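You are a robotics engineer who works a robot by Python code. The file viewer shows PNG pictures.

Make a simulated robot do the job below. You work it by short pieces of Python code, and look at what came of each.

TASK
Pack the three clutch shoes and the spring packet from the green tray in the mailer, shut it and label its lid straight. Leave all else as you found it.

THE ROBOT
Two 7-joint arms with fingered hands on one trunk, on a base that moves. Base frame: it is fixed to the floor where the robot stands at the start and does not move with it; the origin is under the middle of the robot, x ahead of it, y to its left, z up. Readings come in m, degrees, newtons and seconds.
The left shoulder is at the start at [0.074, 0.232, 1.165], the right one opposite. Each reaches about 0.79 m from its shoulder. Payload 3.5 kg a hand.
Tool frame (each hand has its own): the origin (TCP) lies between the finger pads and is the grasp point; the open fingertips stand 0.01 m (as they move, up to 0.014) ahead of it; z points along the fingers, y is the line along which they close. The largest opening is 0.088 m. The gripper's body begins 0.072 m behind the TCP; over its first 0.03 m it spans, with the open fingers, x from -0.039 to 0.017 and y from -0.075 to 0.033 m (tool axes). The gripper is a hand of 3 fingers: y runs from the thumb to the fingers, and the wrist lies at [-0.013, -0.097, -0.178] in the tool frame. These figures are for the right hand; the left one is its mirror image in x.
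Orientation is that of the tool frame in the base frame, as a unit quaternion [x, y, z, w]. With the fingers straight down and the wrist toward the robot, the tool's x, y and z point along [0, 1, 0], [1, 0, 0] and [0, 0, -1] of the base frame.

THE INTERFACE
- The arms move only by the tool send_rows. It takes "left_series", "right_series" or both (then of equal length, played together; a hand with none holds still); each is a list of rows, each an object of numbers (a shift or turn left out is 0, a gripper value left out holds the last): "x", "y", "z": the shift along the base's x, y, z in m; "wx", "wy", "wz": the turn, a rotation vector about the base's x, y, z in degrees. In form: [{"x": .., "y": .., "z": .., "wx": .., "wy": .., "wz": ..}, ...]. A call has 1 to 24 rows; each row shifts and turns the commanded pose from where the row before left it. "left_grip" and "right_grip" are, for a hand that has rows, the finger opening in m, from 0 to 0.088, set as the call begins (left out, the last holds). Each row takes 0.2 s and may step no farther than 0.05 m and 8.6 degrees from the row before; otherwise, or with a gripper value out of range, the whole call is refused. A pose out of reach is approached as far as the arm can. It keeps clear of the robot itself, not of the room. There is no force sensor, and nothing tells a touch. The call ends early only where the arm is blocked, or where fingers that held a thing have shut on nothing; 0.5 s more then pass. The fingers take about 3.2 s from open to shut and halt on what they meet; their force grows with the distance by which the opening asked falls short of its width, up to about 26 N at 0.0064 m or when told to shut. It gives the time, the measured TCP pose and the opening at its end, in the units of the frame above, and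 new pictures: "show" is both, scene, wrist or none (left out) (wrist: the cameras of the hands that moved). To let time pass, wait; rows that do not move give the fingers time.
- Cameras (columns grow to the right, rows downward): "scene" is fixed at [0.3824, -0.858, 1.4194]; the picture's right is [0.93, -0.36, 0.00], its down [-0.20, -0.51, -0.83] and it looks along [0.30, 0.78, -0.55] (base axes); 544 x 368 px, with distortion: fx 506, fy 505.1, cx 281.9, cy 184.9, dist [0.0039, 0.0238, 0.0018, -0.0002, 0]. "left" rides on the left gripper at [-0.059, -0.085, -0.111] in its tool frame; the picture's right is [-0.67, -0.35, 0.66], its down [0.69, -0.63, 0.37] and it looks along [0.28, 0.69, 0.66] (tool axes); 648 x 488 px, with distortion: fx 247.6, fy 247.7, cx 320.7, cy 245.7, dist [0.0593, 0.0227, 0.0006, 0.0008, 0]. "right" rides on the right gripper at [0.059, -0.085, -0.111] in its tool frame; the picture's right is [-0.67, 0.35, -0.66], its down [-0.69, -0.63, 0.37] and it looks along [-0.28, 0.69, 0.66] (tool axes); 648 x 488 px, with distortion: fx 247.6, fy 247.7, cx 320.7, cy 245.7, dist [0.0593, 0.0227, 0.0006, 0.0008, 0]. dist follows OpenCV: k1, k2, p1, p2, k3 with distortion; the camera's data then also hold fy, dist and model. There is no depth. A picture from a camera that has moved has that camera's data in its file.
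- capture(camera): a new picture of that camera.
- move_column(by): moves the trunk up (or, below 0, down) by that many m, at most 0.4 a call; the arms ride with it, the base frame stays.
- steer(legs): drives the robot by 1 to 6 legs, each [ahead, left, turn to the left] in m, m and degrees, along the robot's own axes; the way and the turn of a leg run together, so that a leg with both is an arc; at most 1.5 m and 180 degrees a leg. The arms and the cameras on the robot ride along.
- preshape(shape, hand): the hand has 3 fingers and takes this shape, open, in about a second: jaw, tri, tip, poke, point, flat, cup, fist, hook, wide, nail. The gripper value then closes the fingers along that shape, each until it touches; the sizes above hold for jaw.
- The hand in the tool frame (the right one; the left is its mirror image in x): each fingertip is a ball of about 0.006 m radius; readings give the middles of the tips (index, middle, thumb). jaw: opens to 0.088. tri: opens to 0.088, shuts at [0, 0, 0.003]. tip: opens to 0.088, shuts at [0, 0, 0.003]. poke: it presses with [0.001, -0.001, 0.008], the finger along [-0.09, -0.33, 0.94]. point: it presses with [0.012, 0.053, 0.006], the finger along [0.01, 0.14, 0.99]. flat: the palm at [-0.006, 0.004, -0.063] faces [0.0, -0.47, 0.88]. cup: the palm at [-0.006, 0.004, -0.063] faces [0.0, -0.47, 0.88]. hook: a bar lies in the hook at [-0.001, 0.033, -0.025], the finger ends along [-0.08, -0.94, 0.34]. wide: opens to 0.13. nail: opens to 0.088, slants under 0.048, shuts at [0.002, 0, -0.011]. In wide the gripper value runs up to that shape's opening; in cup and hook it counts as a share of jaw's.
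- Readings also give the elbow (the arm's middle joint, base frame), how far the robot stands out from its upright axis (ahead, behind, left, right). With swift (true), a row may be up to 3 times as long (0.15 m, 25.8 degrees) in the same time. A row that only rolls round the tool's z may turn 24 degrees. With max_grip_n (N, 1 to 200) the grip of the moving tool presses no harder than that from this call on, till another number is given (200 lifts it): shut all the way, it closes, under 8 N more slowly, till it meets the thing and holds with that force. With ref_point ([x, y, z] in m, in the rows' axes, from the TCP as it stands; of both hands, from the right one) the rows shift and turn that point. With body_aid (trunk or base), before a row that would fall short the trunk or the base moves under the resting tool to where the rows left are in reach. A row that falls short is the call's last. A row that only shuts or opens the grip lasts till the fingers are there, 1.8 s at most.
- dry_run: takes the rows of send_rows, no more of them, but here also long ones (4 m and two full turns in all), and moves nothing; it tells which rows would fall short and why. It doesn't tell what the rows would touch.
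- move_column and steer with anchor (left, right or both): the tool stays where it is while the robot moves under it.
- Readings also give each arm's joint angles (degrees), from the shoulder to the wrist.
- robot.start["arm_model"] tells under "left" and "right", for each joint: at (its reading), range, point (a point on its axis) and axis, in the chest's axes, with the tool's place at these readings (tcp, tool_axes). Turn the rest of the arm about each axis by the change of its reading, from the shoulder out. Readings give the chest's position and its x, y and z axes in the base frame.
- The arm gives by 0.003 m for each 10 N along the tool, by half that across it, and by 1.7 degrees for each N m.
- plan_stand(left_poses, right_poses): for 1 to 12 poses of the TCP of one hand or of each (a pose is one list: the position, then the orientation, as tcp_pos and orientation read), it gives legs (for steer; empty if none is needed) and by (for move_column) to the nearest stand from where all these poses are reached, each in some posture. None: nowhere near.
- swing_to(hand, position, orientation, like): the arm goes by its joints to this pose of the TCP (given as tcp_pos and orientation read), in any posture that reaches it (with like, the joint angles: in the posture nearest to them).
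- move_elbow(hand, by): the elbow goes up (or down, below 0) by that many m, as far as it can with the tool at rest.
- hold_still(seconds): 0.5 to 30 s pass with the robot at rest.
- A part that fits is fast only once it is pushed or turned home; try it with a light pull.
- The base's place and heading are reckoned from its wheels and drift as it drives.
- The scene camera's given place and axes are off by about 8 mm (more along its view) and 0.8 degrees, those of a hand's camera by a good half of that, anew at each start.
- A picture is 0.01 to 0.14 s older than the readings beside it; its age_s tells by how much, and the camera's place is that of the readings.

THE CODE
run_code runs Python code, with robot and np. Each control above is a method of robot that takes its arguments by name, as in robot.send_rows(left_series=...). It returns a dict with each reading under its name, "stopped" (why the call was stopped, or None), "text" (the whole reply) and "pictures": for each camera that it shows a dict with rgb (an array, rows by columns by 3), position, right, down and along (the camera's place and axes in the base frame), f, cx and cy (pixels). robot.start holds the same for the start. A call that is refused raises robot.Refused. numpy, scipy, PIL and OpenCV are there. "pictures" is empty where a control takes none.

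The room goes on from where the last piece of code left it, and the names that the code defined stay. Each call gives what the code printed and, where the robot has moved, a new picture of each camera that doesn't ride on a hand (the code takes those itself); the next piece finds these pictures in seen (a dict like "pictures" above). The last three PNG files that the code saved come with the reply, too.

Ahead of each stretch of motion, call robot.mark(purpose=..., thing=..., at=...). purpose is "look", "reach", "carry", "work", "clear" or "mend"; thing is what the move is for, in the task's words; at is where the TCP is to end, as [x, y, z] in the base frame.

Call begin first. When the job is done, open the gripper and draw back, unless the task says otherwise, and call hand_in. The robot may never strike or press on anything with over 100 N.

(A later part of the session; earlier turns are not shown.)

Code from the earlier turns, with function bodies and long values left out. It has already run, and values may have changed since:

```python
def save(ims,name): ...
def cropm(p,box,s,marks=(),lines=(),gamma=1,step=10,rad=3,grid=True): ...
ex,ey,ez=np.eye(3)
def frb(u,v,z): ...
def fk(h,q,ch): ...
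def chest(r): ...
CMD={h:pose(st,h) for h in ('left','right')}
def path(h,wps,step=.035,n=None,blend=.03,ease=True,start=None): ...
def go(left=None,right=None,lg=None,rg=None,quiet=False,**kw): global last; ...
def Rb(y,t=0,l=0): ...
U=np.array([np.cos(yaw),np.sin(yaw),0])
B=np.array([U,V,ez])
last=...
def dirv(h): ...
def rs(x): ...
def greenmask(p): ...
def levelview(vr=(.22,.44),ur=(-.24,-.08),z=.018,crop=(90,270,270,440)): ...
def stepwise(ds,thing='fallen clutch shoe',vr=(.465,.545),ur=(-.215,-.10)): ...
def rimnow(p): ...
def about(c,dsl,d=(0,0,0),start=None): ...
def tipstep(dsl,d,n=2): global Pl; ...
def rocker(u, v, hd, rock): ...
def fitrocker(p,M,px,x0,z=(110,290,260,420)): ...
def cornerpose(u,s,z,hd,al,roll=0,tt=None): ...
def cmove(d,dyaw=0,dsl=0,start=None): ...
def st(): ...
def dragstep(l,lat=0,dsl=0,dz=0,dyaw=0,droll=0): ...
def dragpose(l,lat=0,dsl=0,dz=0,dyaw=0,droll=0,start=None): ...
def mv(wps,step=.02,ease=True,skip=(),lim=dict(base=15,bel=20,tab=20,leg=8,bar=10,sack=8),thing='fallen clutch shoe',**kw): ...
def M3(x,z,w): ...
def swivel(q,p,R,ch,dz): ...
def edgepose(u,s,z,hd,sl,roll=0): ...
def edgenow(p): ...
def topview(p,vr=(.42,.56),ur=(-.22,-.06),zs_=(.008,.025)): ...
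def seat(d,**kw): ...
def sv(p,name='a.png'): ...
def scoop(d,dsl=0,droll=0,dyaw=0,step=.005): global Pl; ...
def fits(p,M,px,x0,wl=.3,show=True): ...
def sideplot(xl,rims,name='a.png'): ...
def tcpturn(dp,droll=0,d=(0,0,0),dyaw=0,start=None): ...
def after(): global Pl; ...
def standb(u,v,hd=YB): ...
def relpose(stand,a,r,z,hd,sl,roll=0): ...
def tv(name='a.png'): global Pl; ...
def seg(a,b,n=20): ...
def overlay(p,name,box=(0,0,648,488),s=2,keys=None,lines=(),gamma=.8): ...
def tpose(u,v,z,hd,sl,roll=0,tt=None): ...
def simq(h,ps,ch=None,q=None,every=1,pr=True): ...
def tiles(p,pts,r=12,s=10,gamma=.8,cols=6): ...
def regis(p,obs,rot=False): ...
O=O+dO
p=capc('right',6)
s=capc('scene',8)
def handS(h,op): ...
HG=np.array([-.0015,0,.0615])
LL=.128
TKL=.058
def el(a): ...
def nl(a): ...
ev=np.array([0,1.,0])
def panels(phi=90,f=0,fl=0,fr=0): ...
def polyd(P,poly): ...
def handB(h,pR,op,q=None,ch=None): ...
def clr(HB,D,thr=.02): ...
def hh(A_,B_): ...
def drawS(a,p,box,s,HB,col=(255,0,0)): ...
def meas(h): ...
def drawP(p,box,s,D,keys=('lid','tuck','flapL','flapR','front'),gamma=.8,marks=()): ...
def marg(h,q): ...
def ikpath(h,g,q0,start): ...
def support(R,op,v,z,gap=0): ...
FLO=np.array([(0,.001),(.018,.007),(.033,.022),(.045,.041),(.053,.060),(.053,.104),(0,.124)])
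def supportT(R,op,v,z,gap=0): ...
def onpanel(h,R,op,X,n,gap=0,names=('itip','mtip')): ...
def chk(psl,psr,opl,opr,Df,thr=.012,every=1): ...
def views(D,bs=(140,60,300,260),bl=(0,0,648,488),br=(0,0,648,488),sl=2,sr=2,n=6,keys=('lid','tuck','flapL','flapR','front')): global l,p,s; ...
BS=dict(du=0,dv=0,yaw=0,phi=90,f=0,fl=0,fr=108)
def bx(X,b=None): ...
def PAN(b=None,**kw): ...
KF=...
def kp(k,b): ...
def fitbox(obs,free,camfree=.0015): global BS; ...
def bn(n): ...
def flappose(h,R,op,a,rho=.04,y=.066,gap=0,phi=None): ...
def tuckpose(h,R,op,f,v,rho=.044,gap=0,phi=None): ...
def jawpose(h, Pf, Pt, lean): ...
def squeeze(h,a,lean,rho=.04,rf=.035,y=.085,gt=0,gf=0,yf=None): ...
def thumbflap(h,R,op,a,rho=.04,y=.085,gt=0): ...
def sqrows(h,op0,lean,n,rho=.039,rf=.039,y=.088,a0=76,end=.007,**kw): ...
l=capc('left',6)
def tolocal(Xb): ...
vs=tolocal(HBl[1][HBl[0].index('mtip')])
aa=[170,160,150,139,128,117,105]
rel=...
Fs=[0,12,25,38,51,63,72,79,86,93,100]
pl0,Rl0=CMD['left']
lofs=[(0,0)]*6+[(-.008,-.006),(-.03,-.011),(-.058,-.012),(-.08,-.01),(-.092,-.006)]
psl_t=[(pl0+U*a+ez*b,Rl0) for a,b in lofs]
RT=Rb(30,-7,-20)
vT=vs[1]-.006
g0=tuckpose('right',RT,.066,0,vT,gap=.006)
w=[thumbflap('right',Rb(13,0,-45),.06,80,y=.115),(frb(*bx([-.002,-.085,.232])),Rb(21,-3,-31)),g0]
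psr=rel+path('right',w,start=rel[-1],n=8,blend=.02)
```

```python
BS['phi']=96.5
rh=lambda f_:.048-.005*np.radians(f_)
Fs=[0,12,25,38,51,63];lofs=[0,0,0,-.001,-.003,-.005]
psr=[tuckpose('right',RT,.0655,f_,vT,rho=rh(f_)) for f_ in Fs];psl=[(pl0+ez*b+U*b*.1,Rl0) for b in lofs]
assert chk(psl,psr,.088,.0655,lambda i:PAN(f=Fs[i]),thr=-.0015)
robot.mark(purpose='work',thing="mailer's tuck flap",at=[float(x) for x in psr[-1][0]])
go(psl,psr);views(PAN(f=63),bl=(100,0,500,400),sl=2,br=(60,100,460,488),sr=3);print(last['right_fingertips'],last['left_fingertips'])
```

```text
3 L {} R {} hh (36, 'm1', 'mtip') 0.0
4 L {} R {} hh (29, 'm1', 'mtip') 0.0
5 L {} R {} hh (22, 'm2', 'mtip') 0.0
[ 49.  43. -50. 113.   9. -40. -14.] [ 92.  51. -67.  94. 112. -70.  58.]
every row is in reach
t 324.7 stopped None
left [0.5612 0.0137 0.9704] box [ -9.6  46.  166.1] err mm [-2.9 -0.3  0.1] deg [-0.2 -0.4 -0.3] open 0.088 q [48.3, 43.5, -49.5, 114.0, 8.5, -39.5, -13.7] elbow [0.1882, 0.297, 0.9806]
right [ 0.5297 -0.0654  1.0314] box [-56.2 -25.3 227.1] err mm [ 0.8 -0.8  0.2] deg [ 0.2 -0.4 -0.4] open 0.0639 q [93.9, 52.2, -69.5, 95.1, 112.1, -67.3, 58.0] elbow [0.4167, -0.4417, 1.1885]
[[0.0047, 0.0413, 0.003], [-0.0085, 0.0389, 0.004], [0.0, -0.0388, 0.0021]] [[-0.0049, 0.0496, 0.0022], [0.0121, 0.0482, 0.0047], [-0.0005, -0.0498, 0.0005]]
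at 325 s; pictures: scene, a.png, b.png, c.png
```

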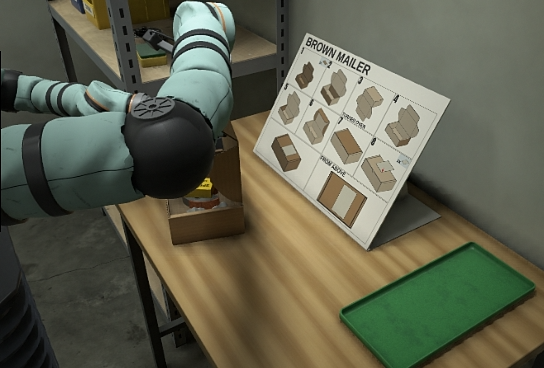

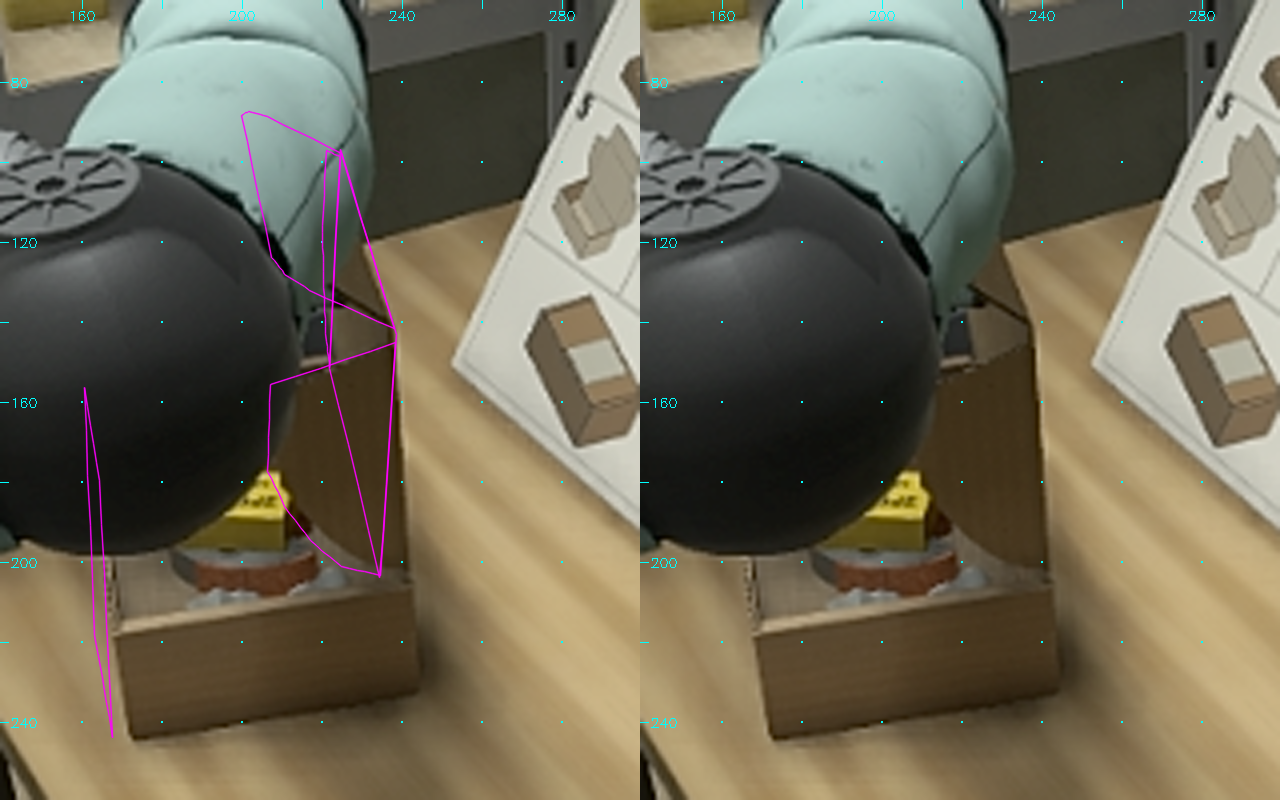

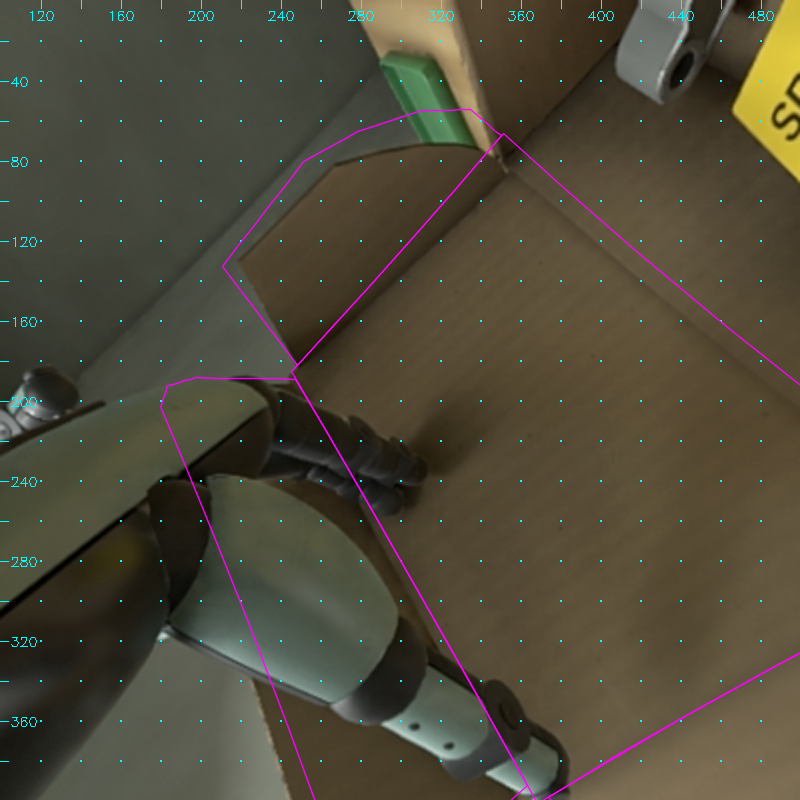

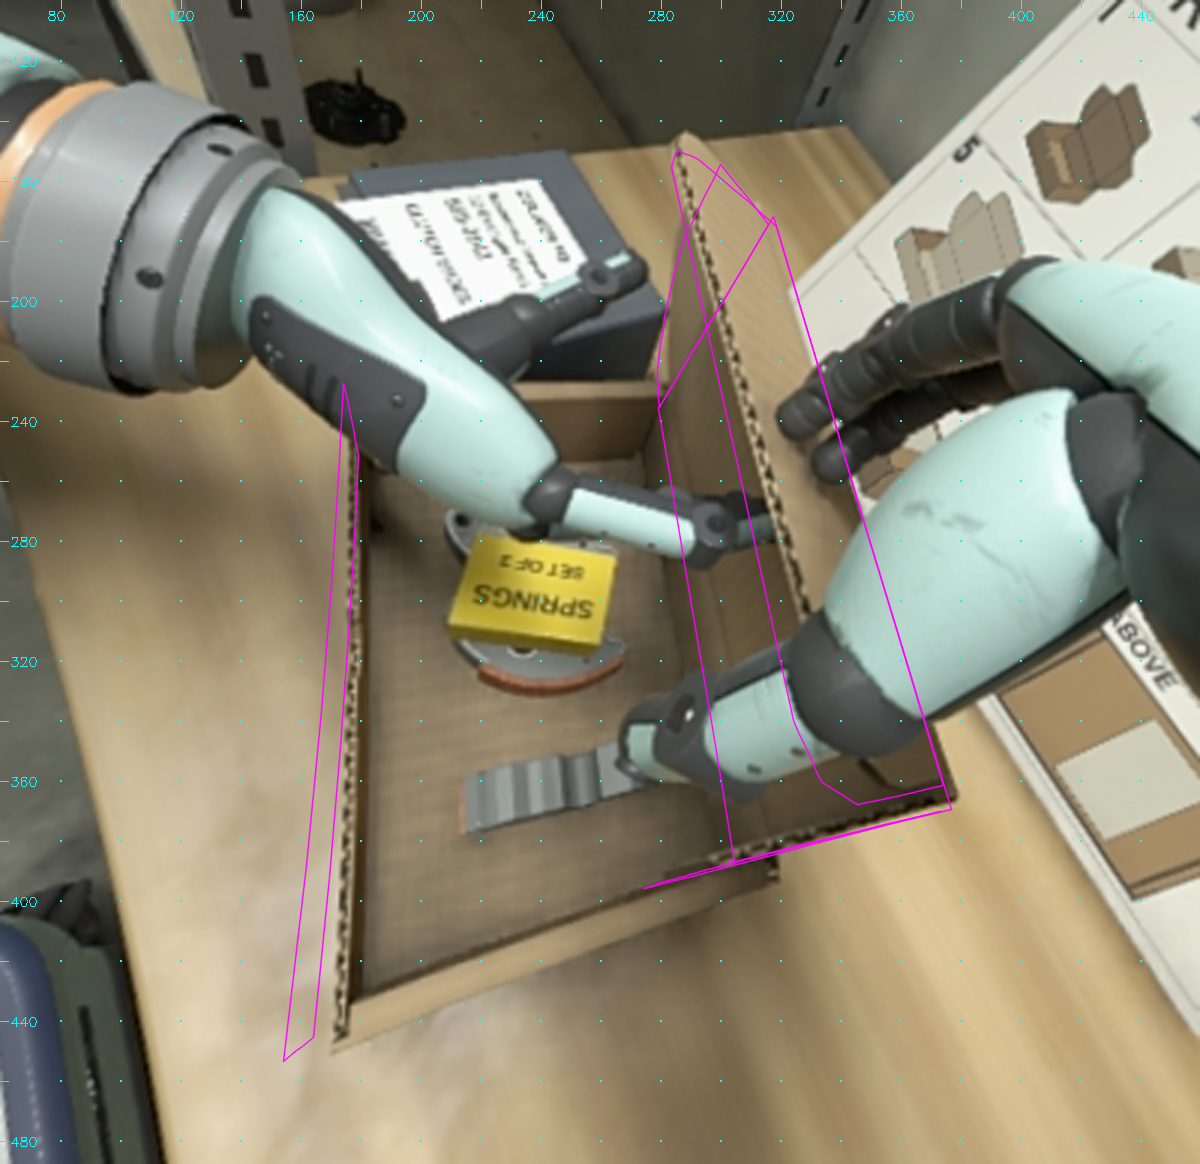

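```python
import inspect
import time
print(el(90),nl(90),ev,HG,LL,TKL)
BS=dict(BS,du=.0064,dv=.0006,phi=91,f=50)
views(PAN())
```

```text
[-6.123234e-17  0.000000e+00  1.000000e+00] [1.000000e+00 0.000000e+00 6.123234e-17] [0. 1. 0.] [-0.0015  0.      0.0615] 0.128 0.058
at 325 s; pictures: a.png, b.png, c.png
```

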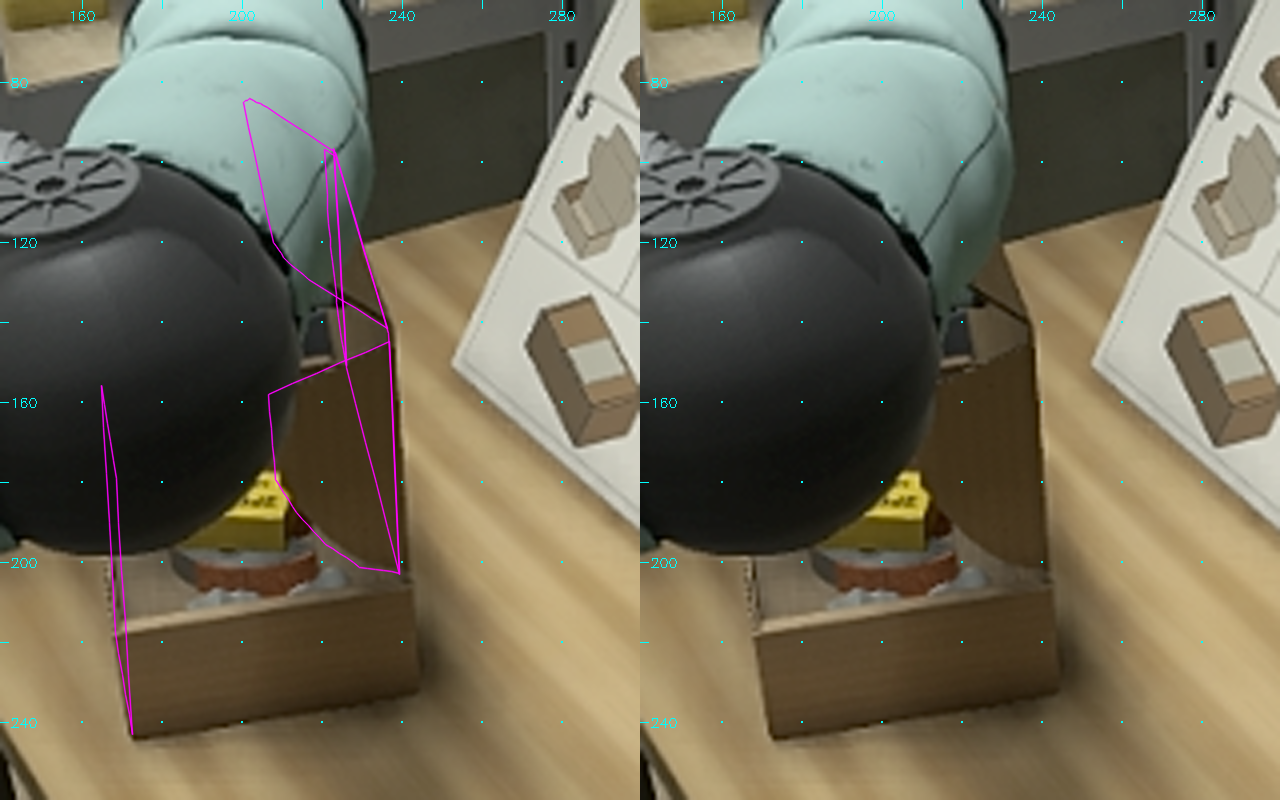

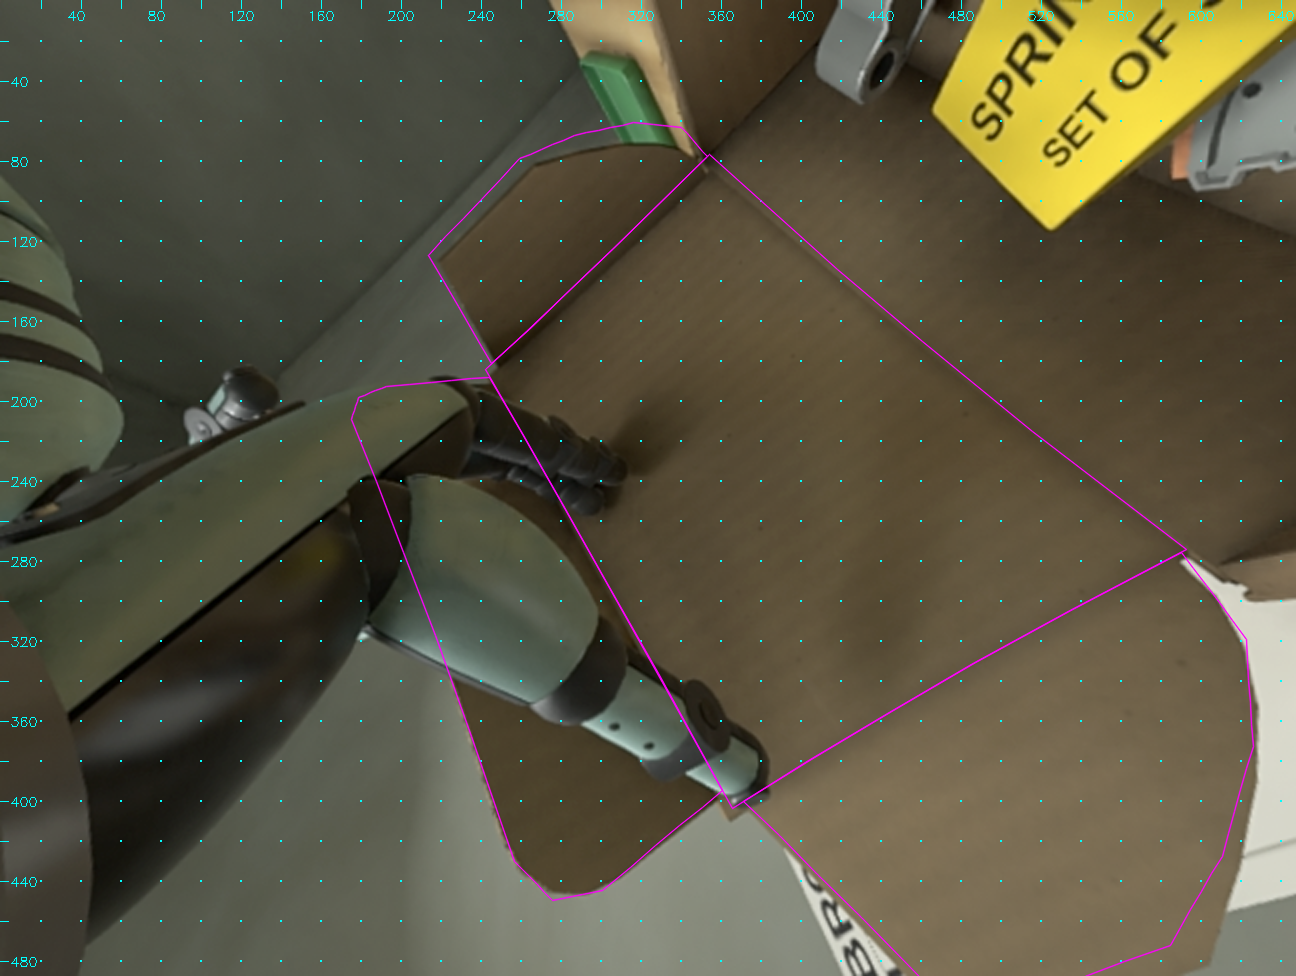

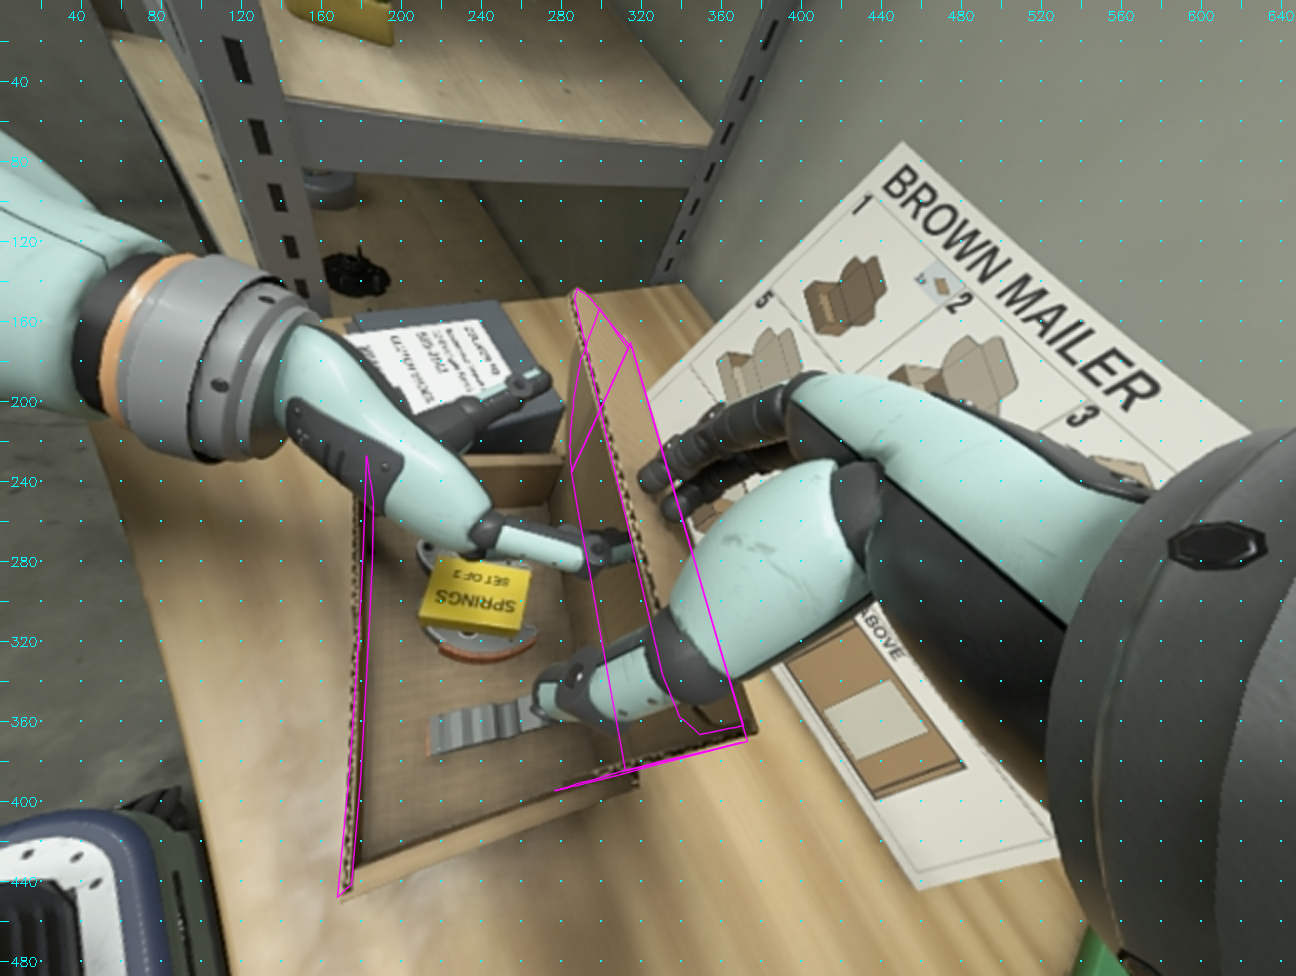

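```python
fitbox([(p,{'FRt':(171,450),'BRt':(319,393),'BLf':(274,251),('lid',3):(378,365)}),
 (l,{('flapR',5):(219,129),('flapR',4):(266,81.5),('flapR',0):(353,86),('lid',2):(365,408),('lid',3):(248,186),('tuck',2):(257,430),('tuck',1):(360,398)}),
 (s,{'FRt':(167.7,217.7),'FRb':(172.5,244),'BRb':(244.3,232.3),'BRt':(243,207)})],['du','dv','yaw','phi','f','fr'])
print(KF)
for h,op in(('left',.088),('right',.0655)):
    nm,P,r=handB(h,meas(h),op)
    for k in('itip','mtip','ttip'):
        X=tolocal(P[nm.index(k)]);C=HG+el(BS['phi'])*LL
        print(h,k,X.round(4),'lid y,n',((X-HG)@el(BS['phi'])).round(4),((X-HG)@nl(BS['phi'])).round(4),'tuck rho,n',((X-C)@el(BS['phi']-BS['f'])).round(4),((X-C)@nl(BS['phi']-BS['f'])).round(4))
print(last['text'])
```

```text
{'du': 0.0013, 'dv': 0.005, 'yaw': -14.5257, 'phi': 89.1558, 'f': 37.9671, 'fl': 0, 'fr': 97.9159} [ 3.8  1.1  2.5  2.5 -7.6 -0.3 -0.7  0.7  0.6] [  4.8   6.9   2.4  -2.4  -6.2  -0.9  -3.1  -3.8   1.5   0.5   1.    0.6
  -1.2  -0.5   1.3   0.5  -2.9 -10.1  -4.8  -4.6  -3.   20.   11.9 -10.1
  -4.9   1.   -3.   -0.1   1.9   2.    1.4   1.9  -0.2  -0.9  -0.5  -1.3
  -0.8   0.9   0.8]
{'FRt': (-0.133, -0.11, 0.0612), 'FRb': (-0.133, -0.11, 0), 'FLt': (-0.133, 0.11, 0.0612), 'FLb': (-0.133, 0.11, 0), 'BRt': (0, -0.11, 0.0612), 'BRb': (0, -0.11, 0), 'BLt': (0, 0.11, 0.0612), 'BLb': (0, 0.11, 0), 'BLf': (-0.003, 0.1005, 0.0028), 'FLf': (-0.13, 0.1005, 0.0028), 'BRf': (-0.003, -0.1005, 0.0028), 'FRf': (-0.13, -0.1005, 0.0028)}
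left itip [-0.0064 -0.011   0.1609] lid y,n 0.0995 -0.0035 tuck rho,n -0.0203 -0.0203
left mtip [-0.0042 -0.0104  0.1747] lid y,n 0.1133 -0.001 tuck rho,n -0.011 -0.0099
left ttip [-0.0312  0.0859  0.1655] lid y,n 0.1045 -0.0281 tuck rho,n -0.0012 -0.0367
right itip [-0.0258 -0.0119  0.2219] lid y,n 0.1607 -0.0219 tuck rho,n 0.0393 0.0029
right mtip [-0.0166 -0.0213  0.2171] lid y,n 0.1558 -0.0128 tuck rho,n 0.0298 0.007
right ttip [-0.0752 -0.0713  0.2294] lid y,n 0.169 -0.0712 tuck rho,n 0.0761 -0.0309
clock: 324.7
left_tcp_pos: [0.5612, 0.0137, 0.9704]
left_orientation: [0.76, 0.076, 0.642, -0.061]
left_opening: 0.088
left_shape: jaw
left_fingertips: [[-0.0049, 0.0496, 0.0022], [0.0121, 0.0482, 0.0047], [-0.0005, -0.0498, 0.0005]]
left_joint angles: [48.3, 43.5, -49.5, 114.0, 8.5, -39.5, -13.7]
left_elbow: [0.1882, 0.297, 0.9806]
right_tcp_pos: [0.5297, -0.0654, 1.0314]
right_orientation: [0.397, 0.9, 0.02, -0.18]
right_opening: 0.0639
right_shape: jaw
right_fingertips: [[0.0047, 0.0413, 0.003], [-0.0085, 0.0389, 0.004], [0.0, -0.0388, 0.0021]]
right_joint angles: [93.9, 52.2, -69.5, 95.1, 112.1, -67.3, 58.0]
right_elbow: [0.4167, -0.4417, 1.1885]
left joints allow a turn about the tool's z of: [290.0, -60.0]
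right joints allow a turn about the tool's z of: [110.0, -90.0]
trunk travel left (down, up): [-0.22, 0.234]
robot x, y, heading: [0.0064, -0.1452, 11.6]
stands out: [0.598, 0.252, 0.469, 0.431]
chest position: [0.0201, -0.1428, 1.1425]
chest axes: [[0.9692, 0.1967, -0.148], [-0.199, 0.98, -0.0005], [0.1449, 0.03, 0.989]]
at 325 s; pictures: none, as the robot has not moved
```

```python
save([cropm(p,(150,200,400,470),4,step=10,gamma=.7)],'a.png')
save([cropm(l,(200,40,400,220),5,step=10,gamma=.6)],'b.png')
save([cropm(l,(220,240,648,488),3,step=20,gamma=.6)],'c.png')
```

```text
at 325 s; pictures: a.png, b.png, c.png
```

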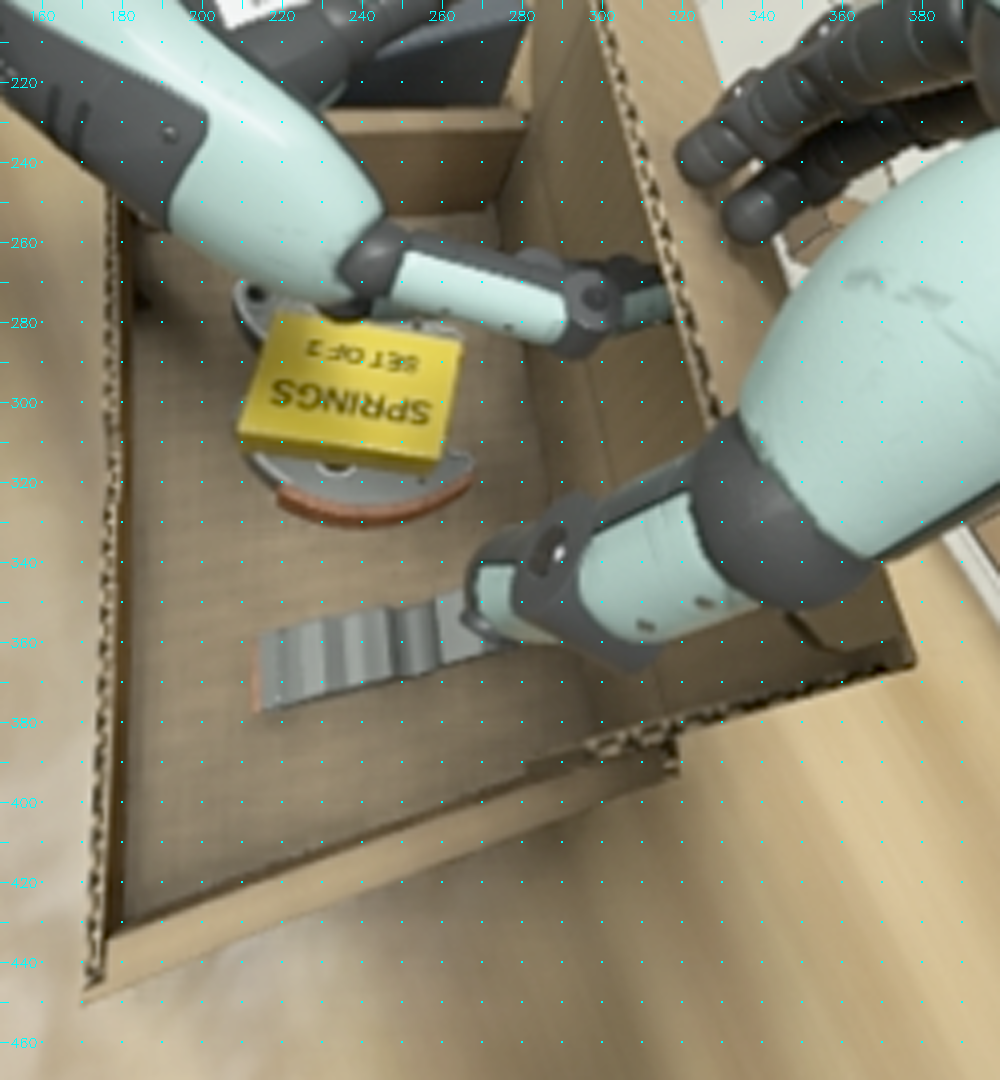

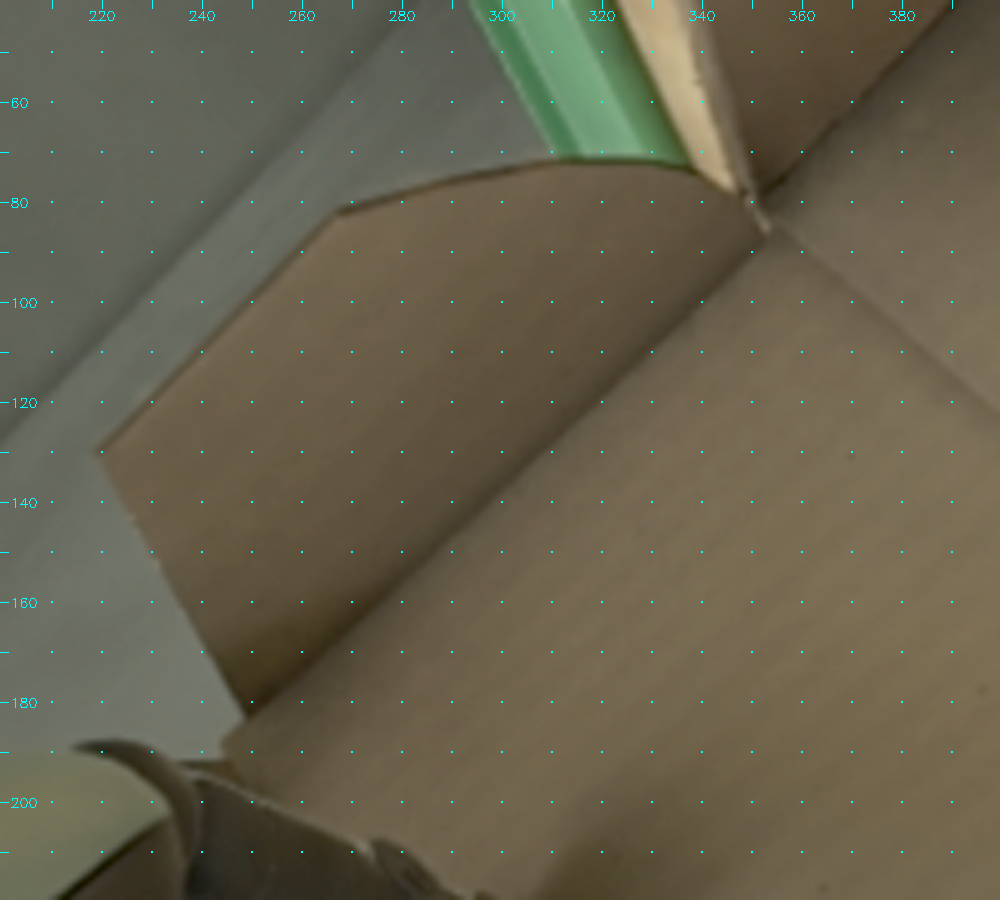

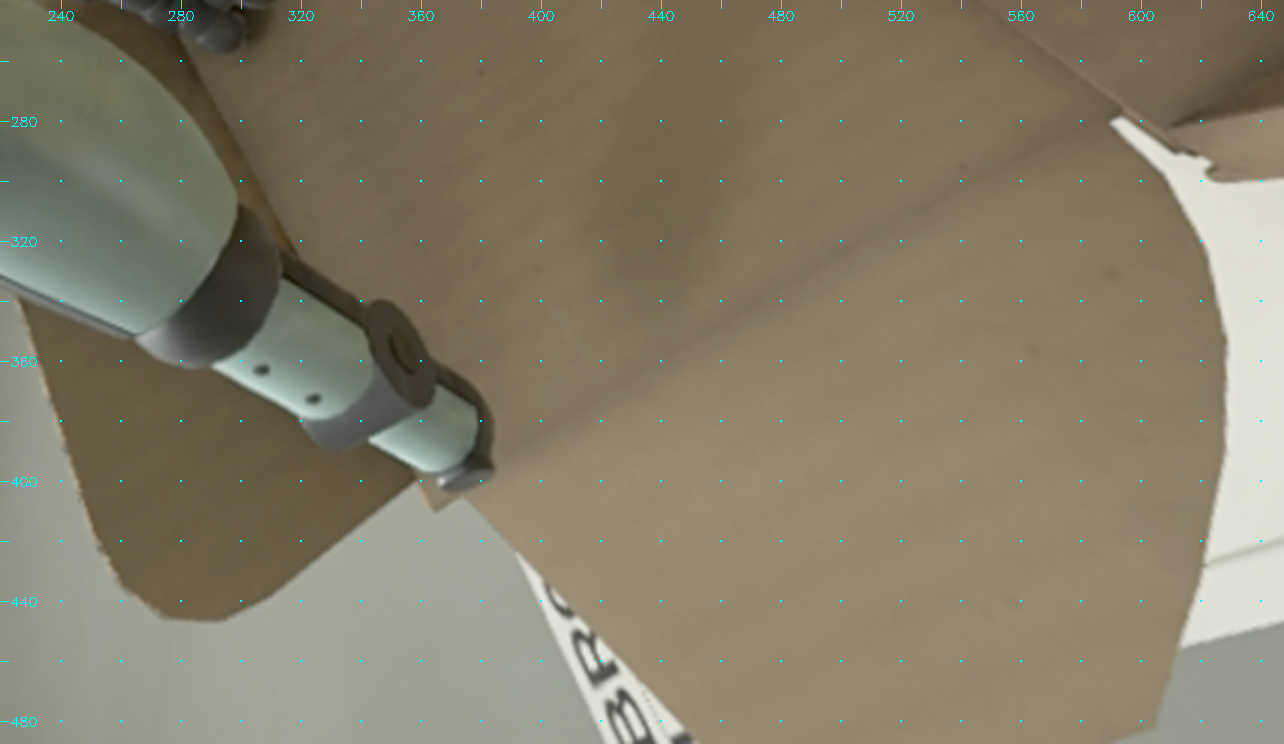

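```python
BS=dict(BS,du=.0064,dv=.0006,phi=91,f=50,yaw=-19.5,fr=90)
fitbox([(p,{'FRt':(170,450.5),'BRt':(319.5,393),'BLf':(273.5,252),('lid',3):(377,365)}),
 (l,{('flapR',5):(218.5,130),('flapR',4):(266,82),('flapR',0):(353,86),('lid',2):(365,410),('lid',3):(243.5,188),('tuck',2):(296,446),('tuck',4):(255,428),('tuck',1):(358.5,399),('flapL',0):(590,281),('flapL',5):(605,482) if False else (0,0)} if False else {('flapR',5):(218.5,130),('flapR',4):(266,82),('flapR',0):(353,86),('lid',2):(365,410),('lid',3):(243.5,188),('tuck',2):(296,446),('tuck',4):(255,428),('tuck',1):(358.5,399),('flapL',0):(590,281)}),
 (s,{'FRt':(167.7,217.7),'FRb':(172.5,244),'BRb':(244.3,232.3),'BRt':(243,207)})],['du','dv','yaw','phi','f','fr'])
def tipsloc():
  for h in('left','right'):
    pR=meas(h);T=np.array(last[h+'_fingertips'])
    for k,t in zip(('i','m','t'),T):
        X=tolocal((pR[0]+pR[1]@t-O)@B.T);C=HG+el(BS['phi'])*LL
        print(h,k,X.round(4),'lid y,n',((X-HG)@el(BS['phi'])).round(4),((X-HG)@nl(BS['phi'])).round(4),'tuck rho,n',((X-C)@el(BS['phi']-BS['f'])).round(4),((X-C)@nl(BS['phi']-BS['f'])).round(4))
tipsloc();print(FLO)
save(drawP(l,(0,0,648,488),2,PAN()),'b.png');save(drawP(p,(0,0,648,488),2,PAN()),'c.png')
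```

```text
{'du': 0.0063, 'dv': 0.0023, 'yaw': -17.8556, 'phi': 89.5297, 'f': 56.4565, 'fl': 0, 'fr': 90.4834} [ 1.2  0.6  4.1  3.4 -1.8  1.1 -0.5  0.1  0. ] [ 1.   0.2  0.4  1.2  0.1 -1.6 -1.5  0.1  0.5  0.2  1.6 -0.6 -0.2 -2.5
  2.5  1.9  0.2 -1.4 -1.6  0.6 -0.7  2.8  1.2 -1.   1.3  0.  -0.2  0.2
 -2.7  1.4 -0.7  0.4  1.3  0.3  0.8  0.1 -0.3 -0.1 -0.5 -0.5 -0.6  0.2
  0. ]
left i [-0.0122 -0.0102  0.1612] lid y,n 0.0997 -0.0099 tuck rho,n -0.0073 -0.029
left m [-0.0076 -0.0072  0.1775] lid y,n 0.116 -0.0052 tuck rho,n -0.0023 -0.0128
left t [-0.0431  0.0843  0.1653] lid y,n 0.1041 -0.0408 tuck rho,n 0.0208 -0.0424
right i [-0.0288 -0.0106  0.2215] lid y,n 0.1602 -0.026 tuck rho,n 0.0394 0.0125
right m [-0.0215 -0.0206  0.2163] lid y,n 0.155 -0.0187 tuck rho,n 0.0305 0.0122
right t [-0.0766 -0.0746  0.2293] lid y,n 0.1684 -0.0737 tuck rho,n 0.0837 -0.007
[[0.    0.001]
 [0.018 0.007]
 [0.033 0.022]
 [0.045 0.041]
 [0.053 0.06 ]
 [0.053 0.104]
 [0.    0.124]]
at 325 s; pictures: b.png, c.png
```

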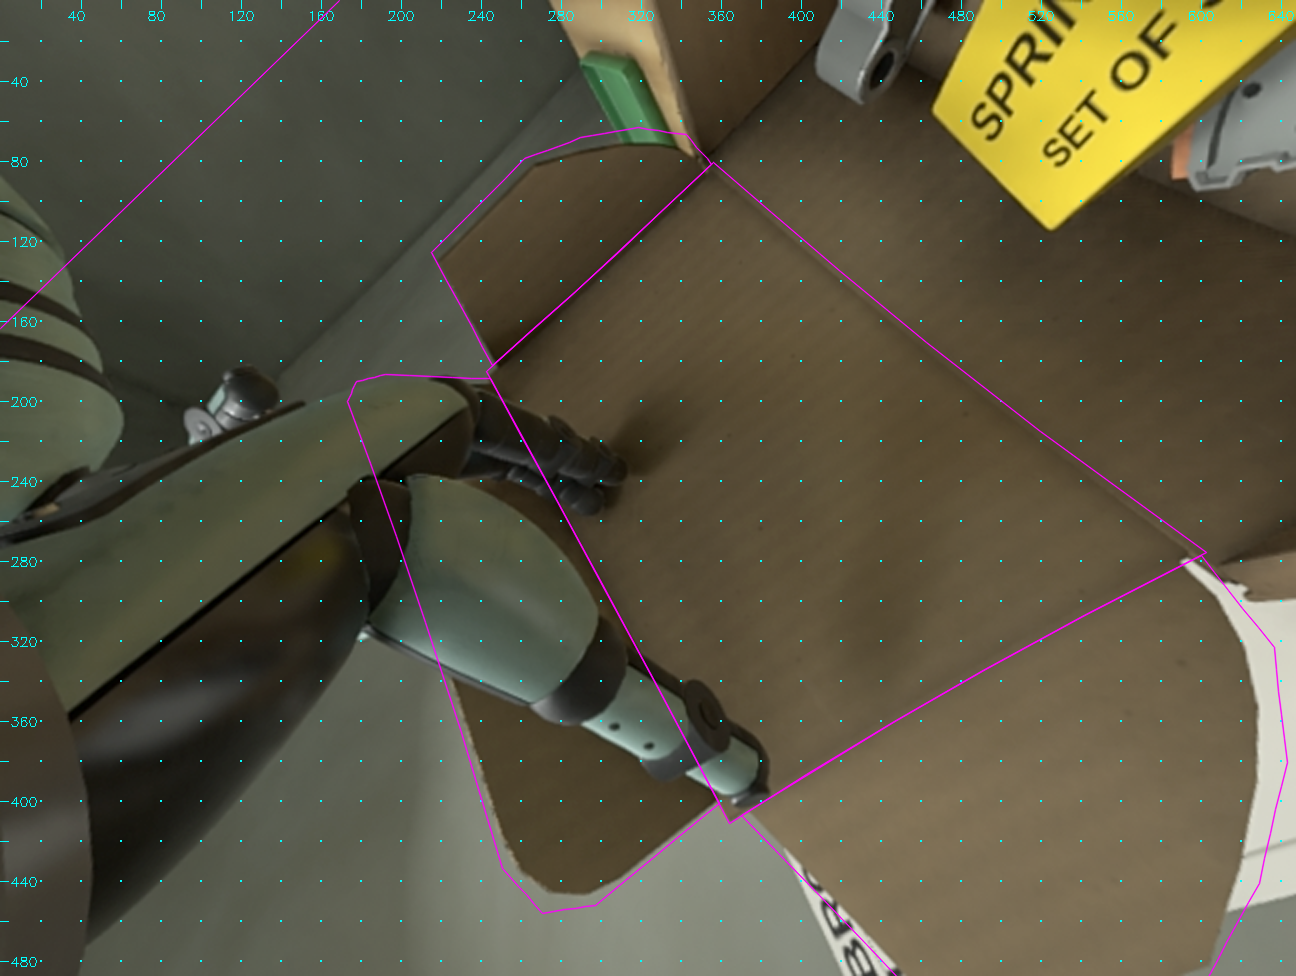

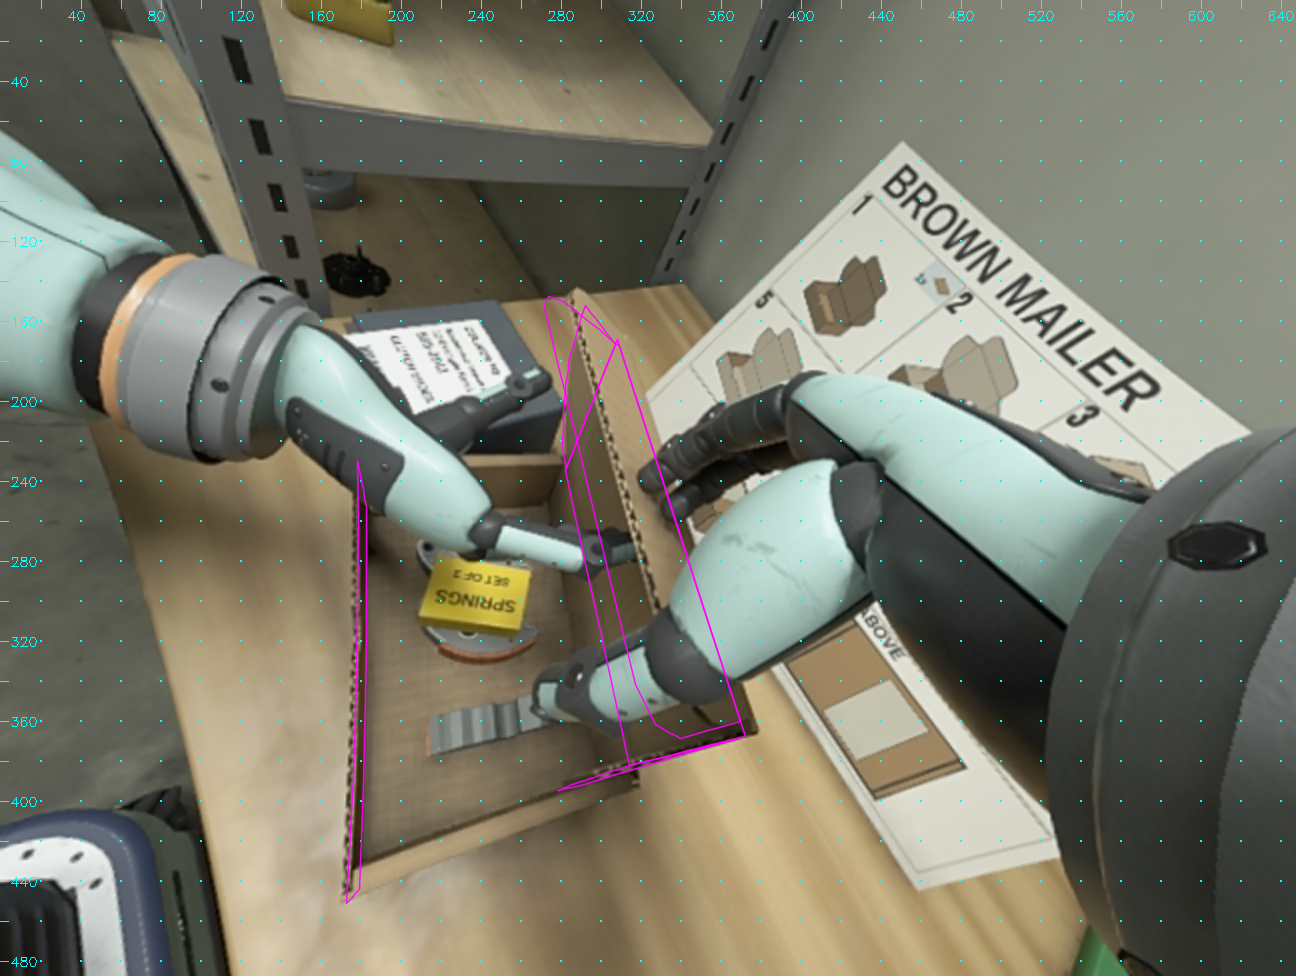

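```python
BS=dict(BS,phi=90.6,f=52.5)
ch=chest(last);ql=np.array(last['left_joint angles']);qr=np.array(last['right_joint angles'])
def stick(h,R,tip,phi,f,rho,v,gap=0):
    X=bx(HG+el(phi)*LL+el(phi-f)*rho+nl(phi-f)*(.0075+gap)+ev*v);return frb(*X)-R@np.array(tip),R
tipR=np.array(last['right_fingertips'][1])
print('cmd-meas',((CMD['right'][0]-meas('right')[0])@B.T*1000).round(1),((CMD['left'][0]-meas('left')[0])@B.T*1000).round(1))
gR=stick('right',RT,tipR,92,100,.0286,-.0206)
qr2,e=ikpath('right',gR,qr,CMD['right']);print(qr2.round(),e)
HR=handB('right',gR,.0655,qr2,ch);print(clr(HR,PAN(phi=92,f=100)))
BS0=dict(BS);BS=dict(BS,phi=92,f=100)
for lean in(50,60,70,80):
  for y in(.07,.08):
    q=ql;st=CMD['left']
    for a in(76,110,145,176):
        g,op=squeeze('left',a,lean,.039,.039,y);q,e=ikpath('left',g,q,st);st=g
        A_=handB('left',g,op,q,ch);Ps=fk('left',q,ch)[2]
        print(lean,y,a,round(op,3),q.round(),round(e,3),round(np.linalg.norm(Ps[5]-Ps[1]),3),clr(A_,PAN(fl=a),.025),hh(A_,HR))
BS=BS0
```

```text
cmd-meas [-0.6  0.9 -0.2] [ 2.9 -0.3 -0.1]
[ 85.  49. -61.  95. 107. -73.  59.] 3.718501461000122e-05
{'lid': (17, 'm1'), 'tuck': (1, 'mtip')}
50 0.07 76 0.059 [  88.   17.  -49.    4.  162. -130.    1.] 0.059 0.589 {'lid': (-3, 'itip'), 'tuck': (24, 'ie'), 'flapL': (0, 'ttip')} (88, 'i0', 'mtip')
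50 0.07 110 0.045 [  87.   19.  -50.    4.  160. -111.   -1.] 0.007 0.589 {'lid': (-2, 'itip'), 'tuck': (18, 'ptip'), 'flapL': (0, 'ttip')} (89, 'itip', 'mtip')
50 0.07 145 0.026 [ 63.  26. -20.  54. 117. -90.  25.] 0.0 0.549 {'lid': (-1, 'itip'), 'tuck': (7, 't2'), 'flapL': (0, 'ttip')} (89, 'itip', 'mtip')
50 0.07 176 0.006 [ 55.  27. -18.  71.  99. -77.  41.] 0.0 0.512 {'lid': (0, 'itip'), 'tuck': (0, 't2'), 'flapL': (0, 'ttip')} (88, 't0', 'itip')
50 0.08 76 0.059 [  88.   18.  -48.    4.  162. -131.    2.] 0.057 0.589 {'lid': (-3, 'itip'), 'tuck': (21, 'i2'), 'flapL': (0, 'ttip')} (83, 'i0', 'itip')
50 0.08 110 0.045 [  87.   19.  -45.    6.  155. -111.    0.] 0.005 0.589 {'lid': (-2, 'itip'), 'tuck': (13, 't2'), 'flapL': (0, 'ttip')} (83, 'itip', 'itip')
50 0.08 145 0.026 [ 64.  26. -18.  55. 116. -92.  27.] 0.0 0.548 {'lid': (-1, 'itip'), 'tuck': (1, 't2'), 'flapL': (0, 'ttip')} (83, 'itip', 'itip')
50 0.08 176 0.006 [ 56.  27. -17.  71.  99. -78.  43.] 0.0 0.511 {'lid': (0, 'itip'), 'tuck': (-7, 't2'), 'flapL': (0, 'ttip')} (82, 'ttip', 'itip')
60 0.07 76 0.059 [  79.   24.  -43.   23.  161. -130.   16.] 0.08 0.587 {'lid': (-2, 'itip'), 'flapL': (0, 'ttip')} (89, 'itip', 'mtip')
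60 0.07 110 0.045 [  78.   25.  -47.   23.  161. -108.    9.] 0.027 0.587 {'lid': (-2, 'itip'), 'flapL': (0, 'ttip')} (89, 'itip', 'mtip')
60 0.07 145 0.026 [ 64.  25. -19.  46. 127. -91.  22.] 0.0 0.563 {'lid': (-1, 'itip'), 'tuck': (17, 't2'), 'flapL': (0, 'ttip')} (89, 'itip', 'mtip')
60 0.07 176 0.006 [ 53.  23. -12.  66. 105. -77.  37.] 0.0 0.523 {'lid': (0, 'itip'), 'tuck': (11, 't2'), 'flapL': (0, 'ttip')} (88, 'ttip', 'itip')
60 0.08 76 0.059 [  80.   24.  -41.   23.  162. -131.   17.] 0.078 0.587 {'lid': (-2, 'itip'), 'flapL': (0, 'ttip')} (84, 'itip', 'itip')
60 0.08 110 0.045 [  79.   25.  -46.   23.  161. -109.   10.] 0.025 0.587 {'lid': (-2, 'itip'), 'tuck': (20, 't1'), 'flapL': (0, 'ttip')} (84, 'itip', 'itip')
60 0.08 145 0.026 [ 64.  25. -17.  47. 126. -93.  25.] 0.0 0.562 {'lid': (-1, 'itip'), 'tuck': (9, 't2'), 'flapL': (0, 'ttip')} (84, 'itip', 'itip')
60 0.08 176 0.006 [ 54.  23. -11.  67. 105. -78.  39.] 0.0 0.521 {'lid': (0, 'itip'), 'tuck': (3, 't2'), 'flapL': (0, 'ttip')} (82, 'ttip', 'itip')
70 0.07 76 0.059 [  81.   19.  -32.    9.  162. -140.   23.] 0.091 0.59 {'lid': (-2, 'itip'), 'flapL': (0, 'ttip')} (90, 'itip', 'mtip')
70 0.07 110 0.045 [  80.   20.  -38.    9.  162. -119.   14.] 0.04 0.59 {'lid': (-1, 'itip'), 'flapL': (0, 'ttip')} (90, 'itip', 'mtip')
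70 0.07 145 0.026 [ 65.  22. -15.  36. 134. -96.  21.] 0.0 0.576 {'lid': (-1, 'itip'), 'tuck': (25, 't2'), 'flapL': (0, 'ttip')} (90, 'itip', 'mtip')
70 0.07 176 0.006 [ 52.  18.  -4.  62. 109. -81.  34.] 0.0 0.534 {'lid': (0, 'itip'), 'tuck': (20, 't2'), 'flapL': (0, 'ttip')} (88, 'ttip', 'itip')
70 0.08 76 0.059 [  84.   17.  -17.    4.  161. -151.   30.] 0.088 0.589 {'lid': (-2, 'itip'), 'flapL': (0, 'ttip')} (84, 'itip', 'itip')
70 0.08 110 0.045 [  82.   17.   68.    4.   59. -122.   13.] 0.041 0.589 {'lid': (-1, 'itip'), 'flapL': (0, 'ttip')} (84, 'itip', 'itip')
70 0.08 145 0.026 [  77.   -0.   72.   38.   67. -131.   29.] 0.0 0.574 {'lid': (-1, 'itip'), 'tuck': (16, 't2'), 'flapL': (0, 'ttip')} (84, 'itip', 'itip')
70 0.08 176 0.006 [  60.   -6.   43.   63.   81. -114.   39.] 0.0 0.53 {'lid': (0, 'itip'), 'tuck': (12, 't2'), 'flapL': (0, 'ttip')} (82, 'ttip', 'itip')
80 0.07 76 0.059 [  73.   16.   -8.   20.  162. -162.   55.] 0.118 0.588 {'lid': (-1, 'itip'), 'flapL': (1, 'ttip')} (90, 'itip', 'mtip')
80 0.07 110 0.045 [  76.    9.   77.   19.   65. -137.   28.] 0.059 0.589 {'lid': (-1, 'itip'), 'flapL': (0, 'ttip'), 'disp': (22, 'arm')} (90, 'itip', 'mtip')
80 0.07 145 0.026 [  77.    7.   79.   20.   62. -121.   22.] 0.0 0.588 {'lid': (0, 'itip'), 'flapL': (0, 'ttip')} (90, 'itip', 'mtip')
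80 0.07 176 0.006 [  63.   -8.   57.   57.   80. -116.   36.] 0.0 0.543 {'lid': (0, 'itip'), 'flapL': (0, 'ttip')} (89, 'ttip', 'itip')
80 0.08 76 0.059 [  73.   16.   -3.   22.  162. -162.   57.] 0.106 0.588 {'lid': (-1, 'itip'), 'flapL': (1, 'ttip')} (85, 'itip', 'itip')
80 0.08 110 0.045 [  77.    8.   78.   22.   67. -140.   32.] 0.055 0.587 {'lid': (-1, 'itip'), 'flapL': (0, 'ttip')} (85, 'itip', 'itip')
80 0.08 145 0.026 [  78.    5.   79.   25.   64. -126.   26.] 0.0 0.585 {'lid': (0, 'itip'), 'tuck': (23, 't1'), 'flapL': (0, 'ttip')} (85, 'itip', 'itip')
80 0.08 176 0.006 [  63.   -8.   55.   59.   82. -117.   38.] 0.0 0.54 {'lid': (0, 'itip'), 'tuck': (20, 't2'), 'flapL': (0, 'ttip')} (83, 'ttip', 'itip')
at 325 s; pictures: none, as the robot has not moved
```

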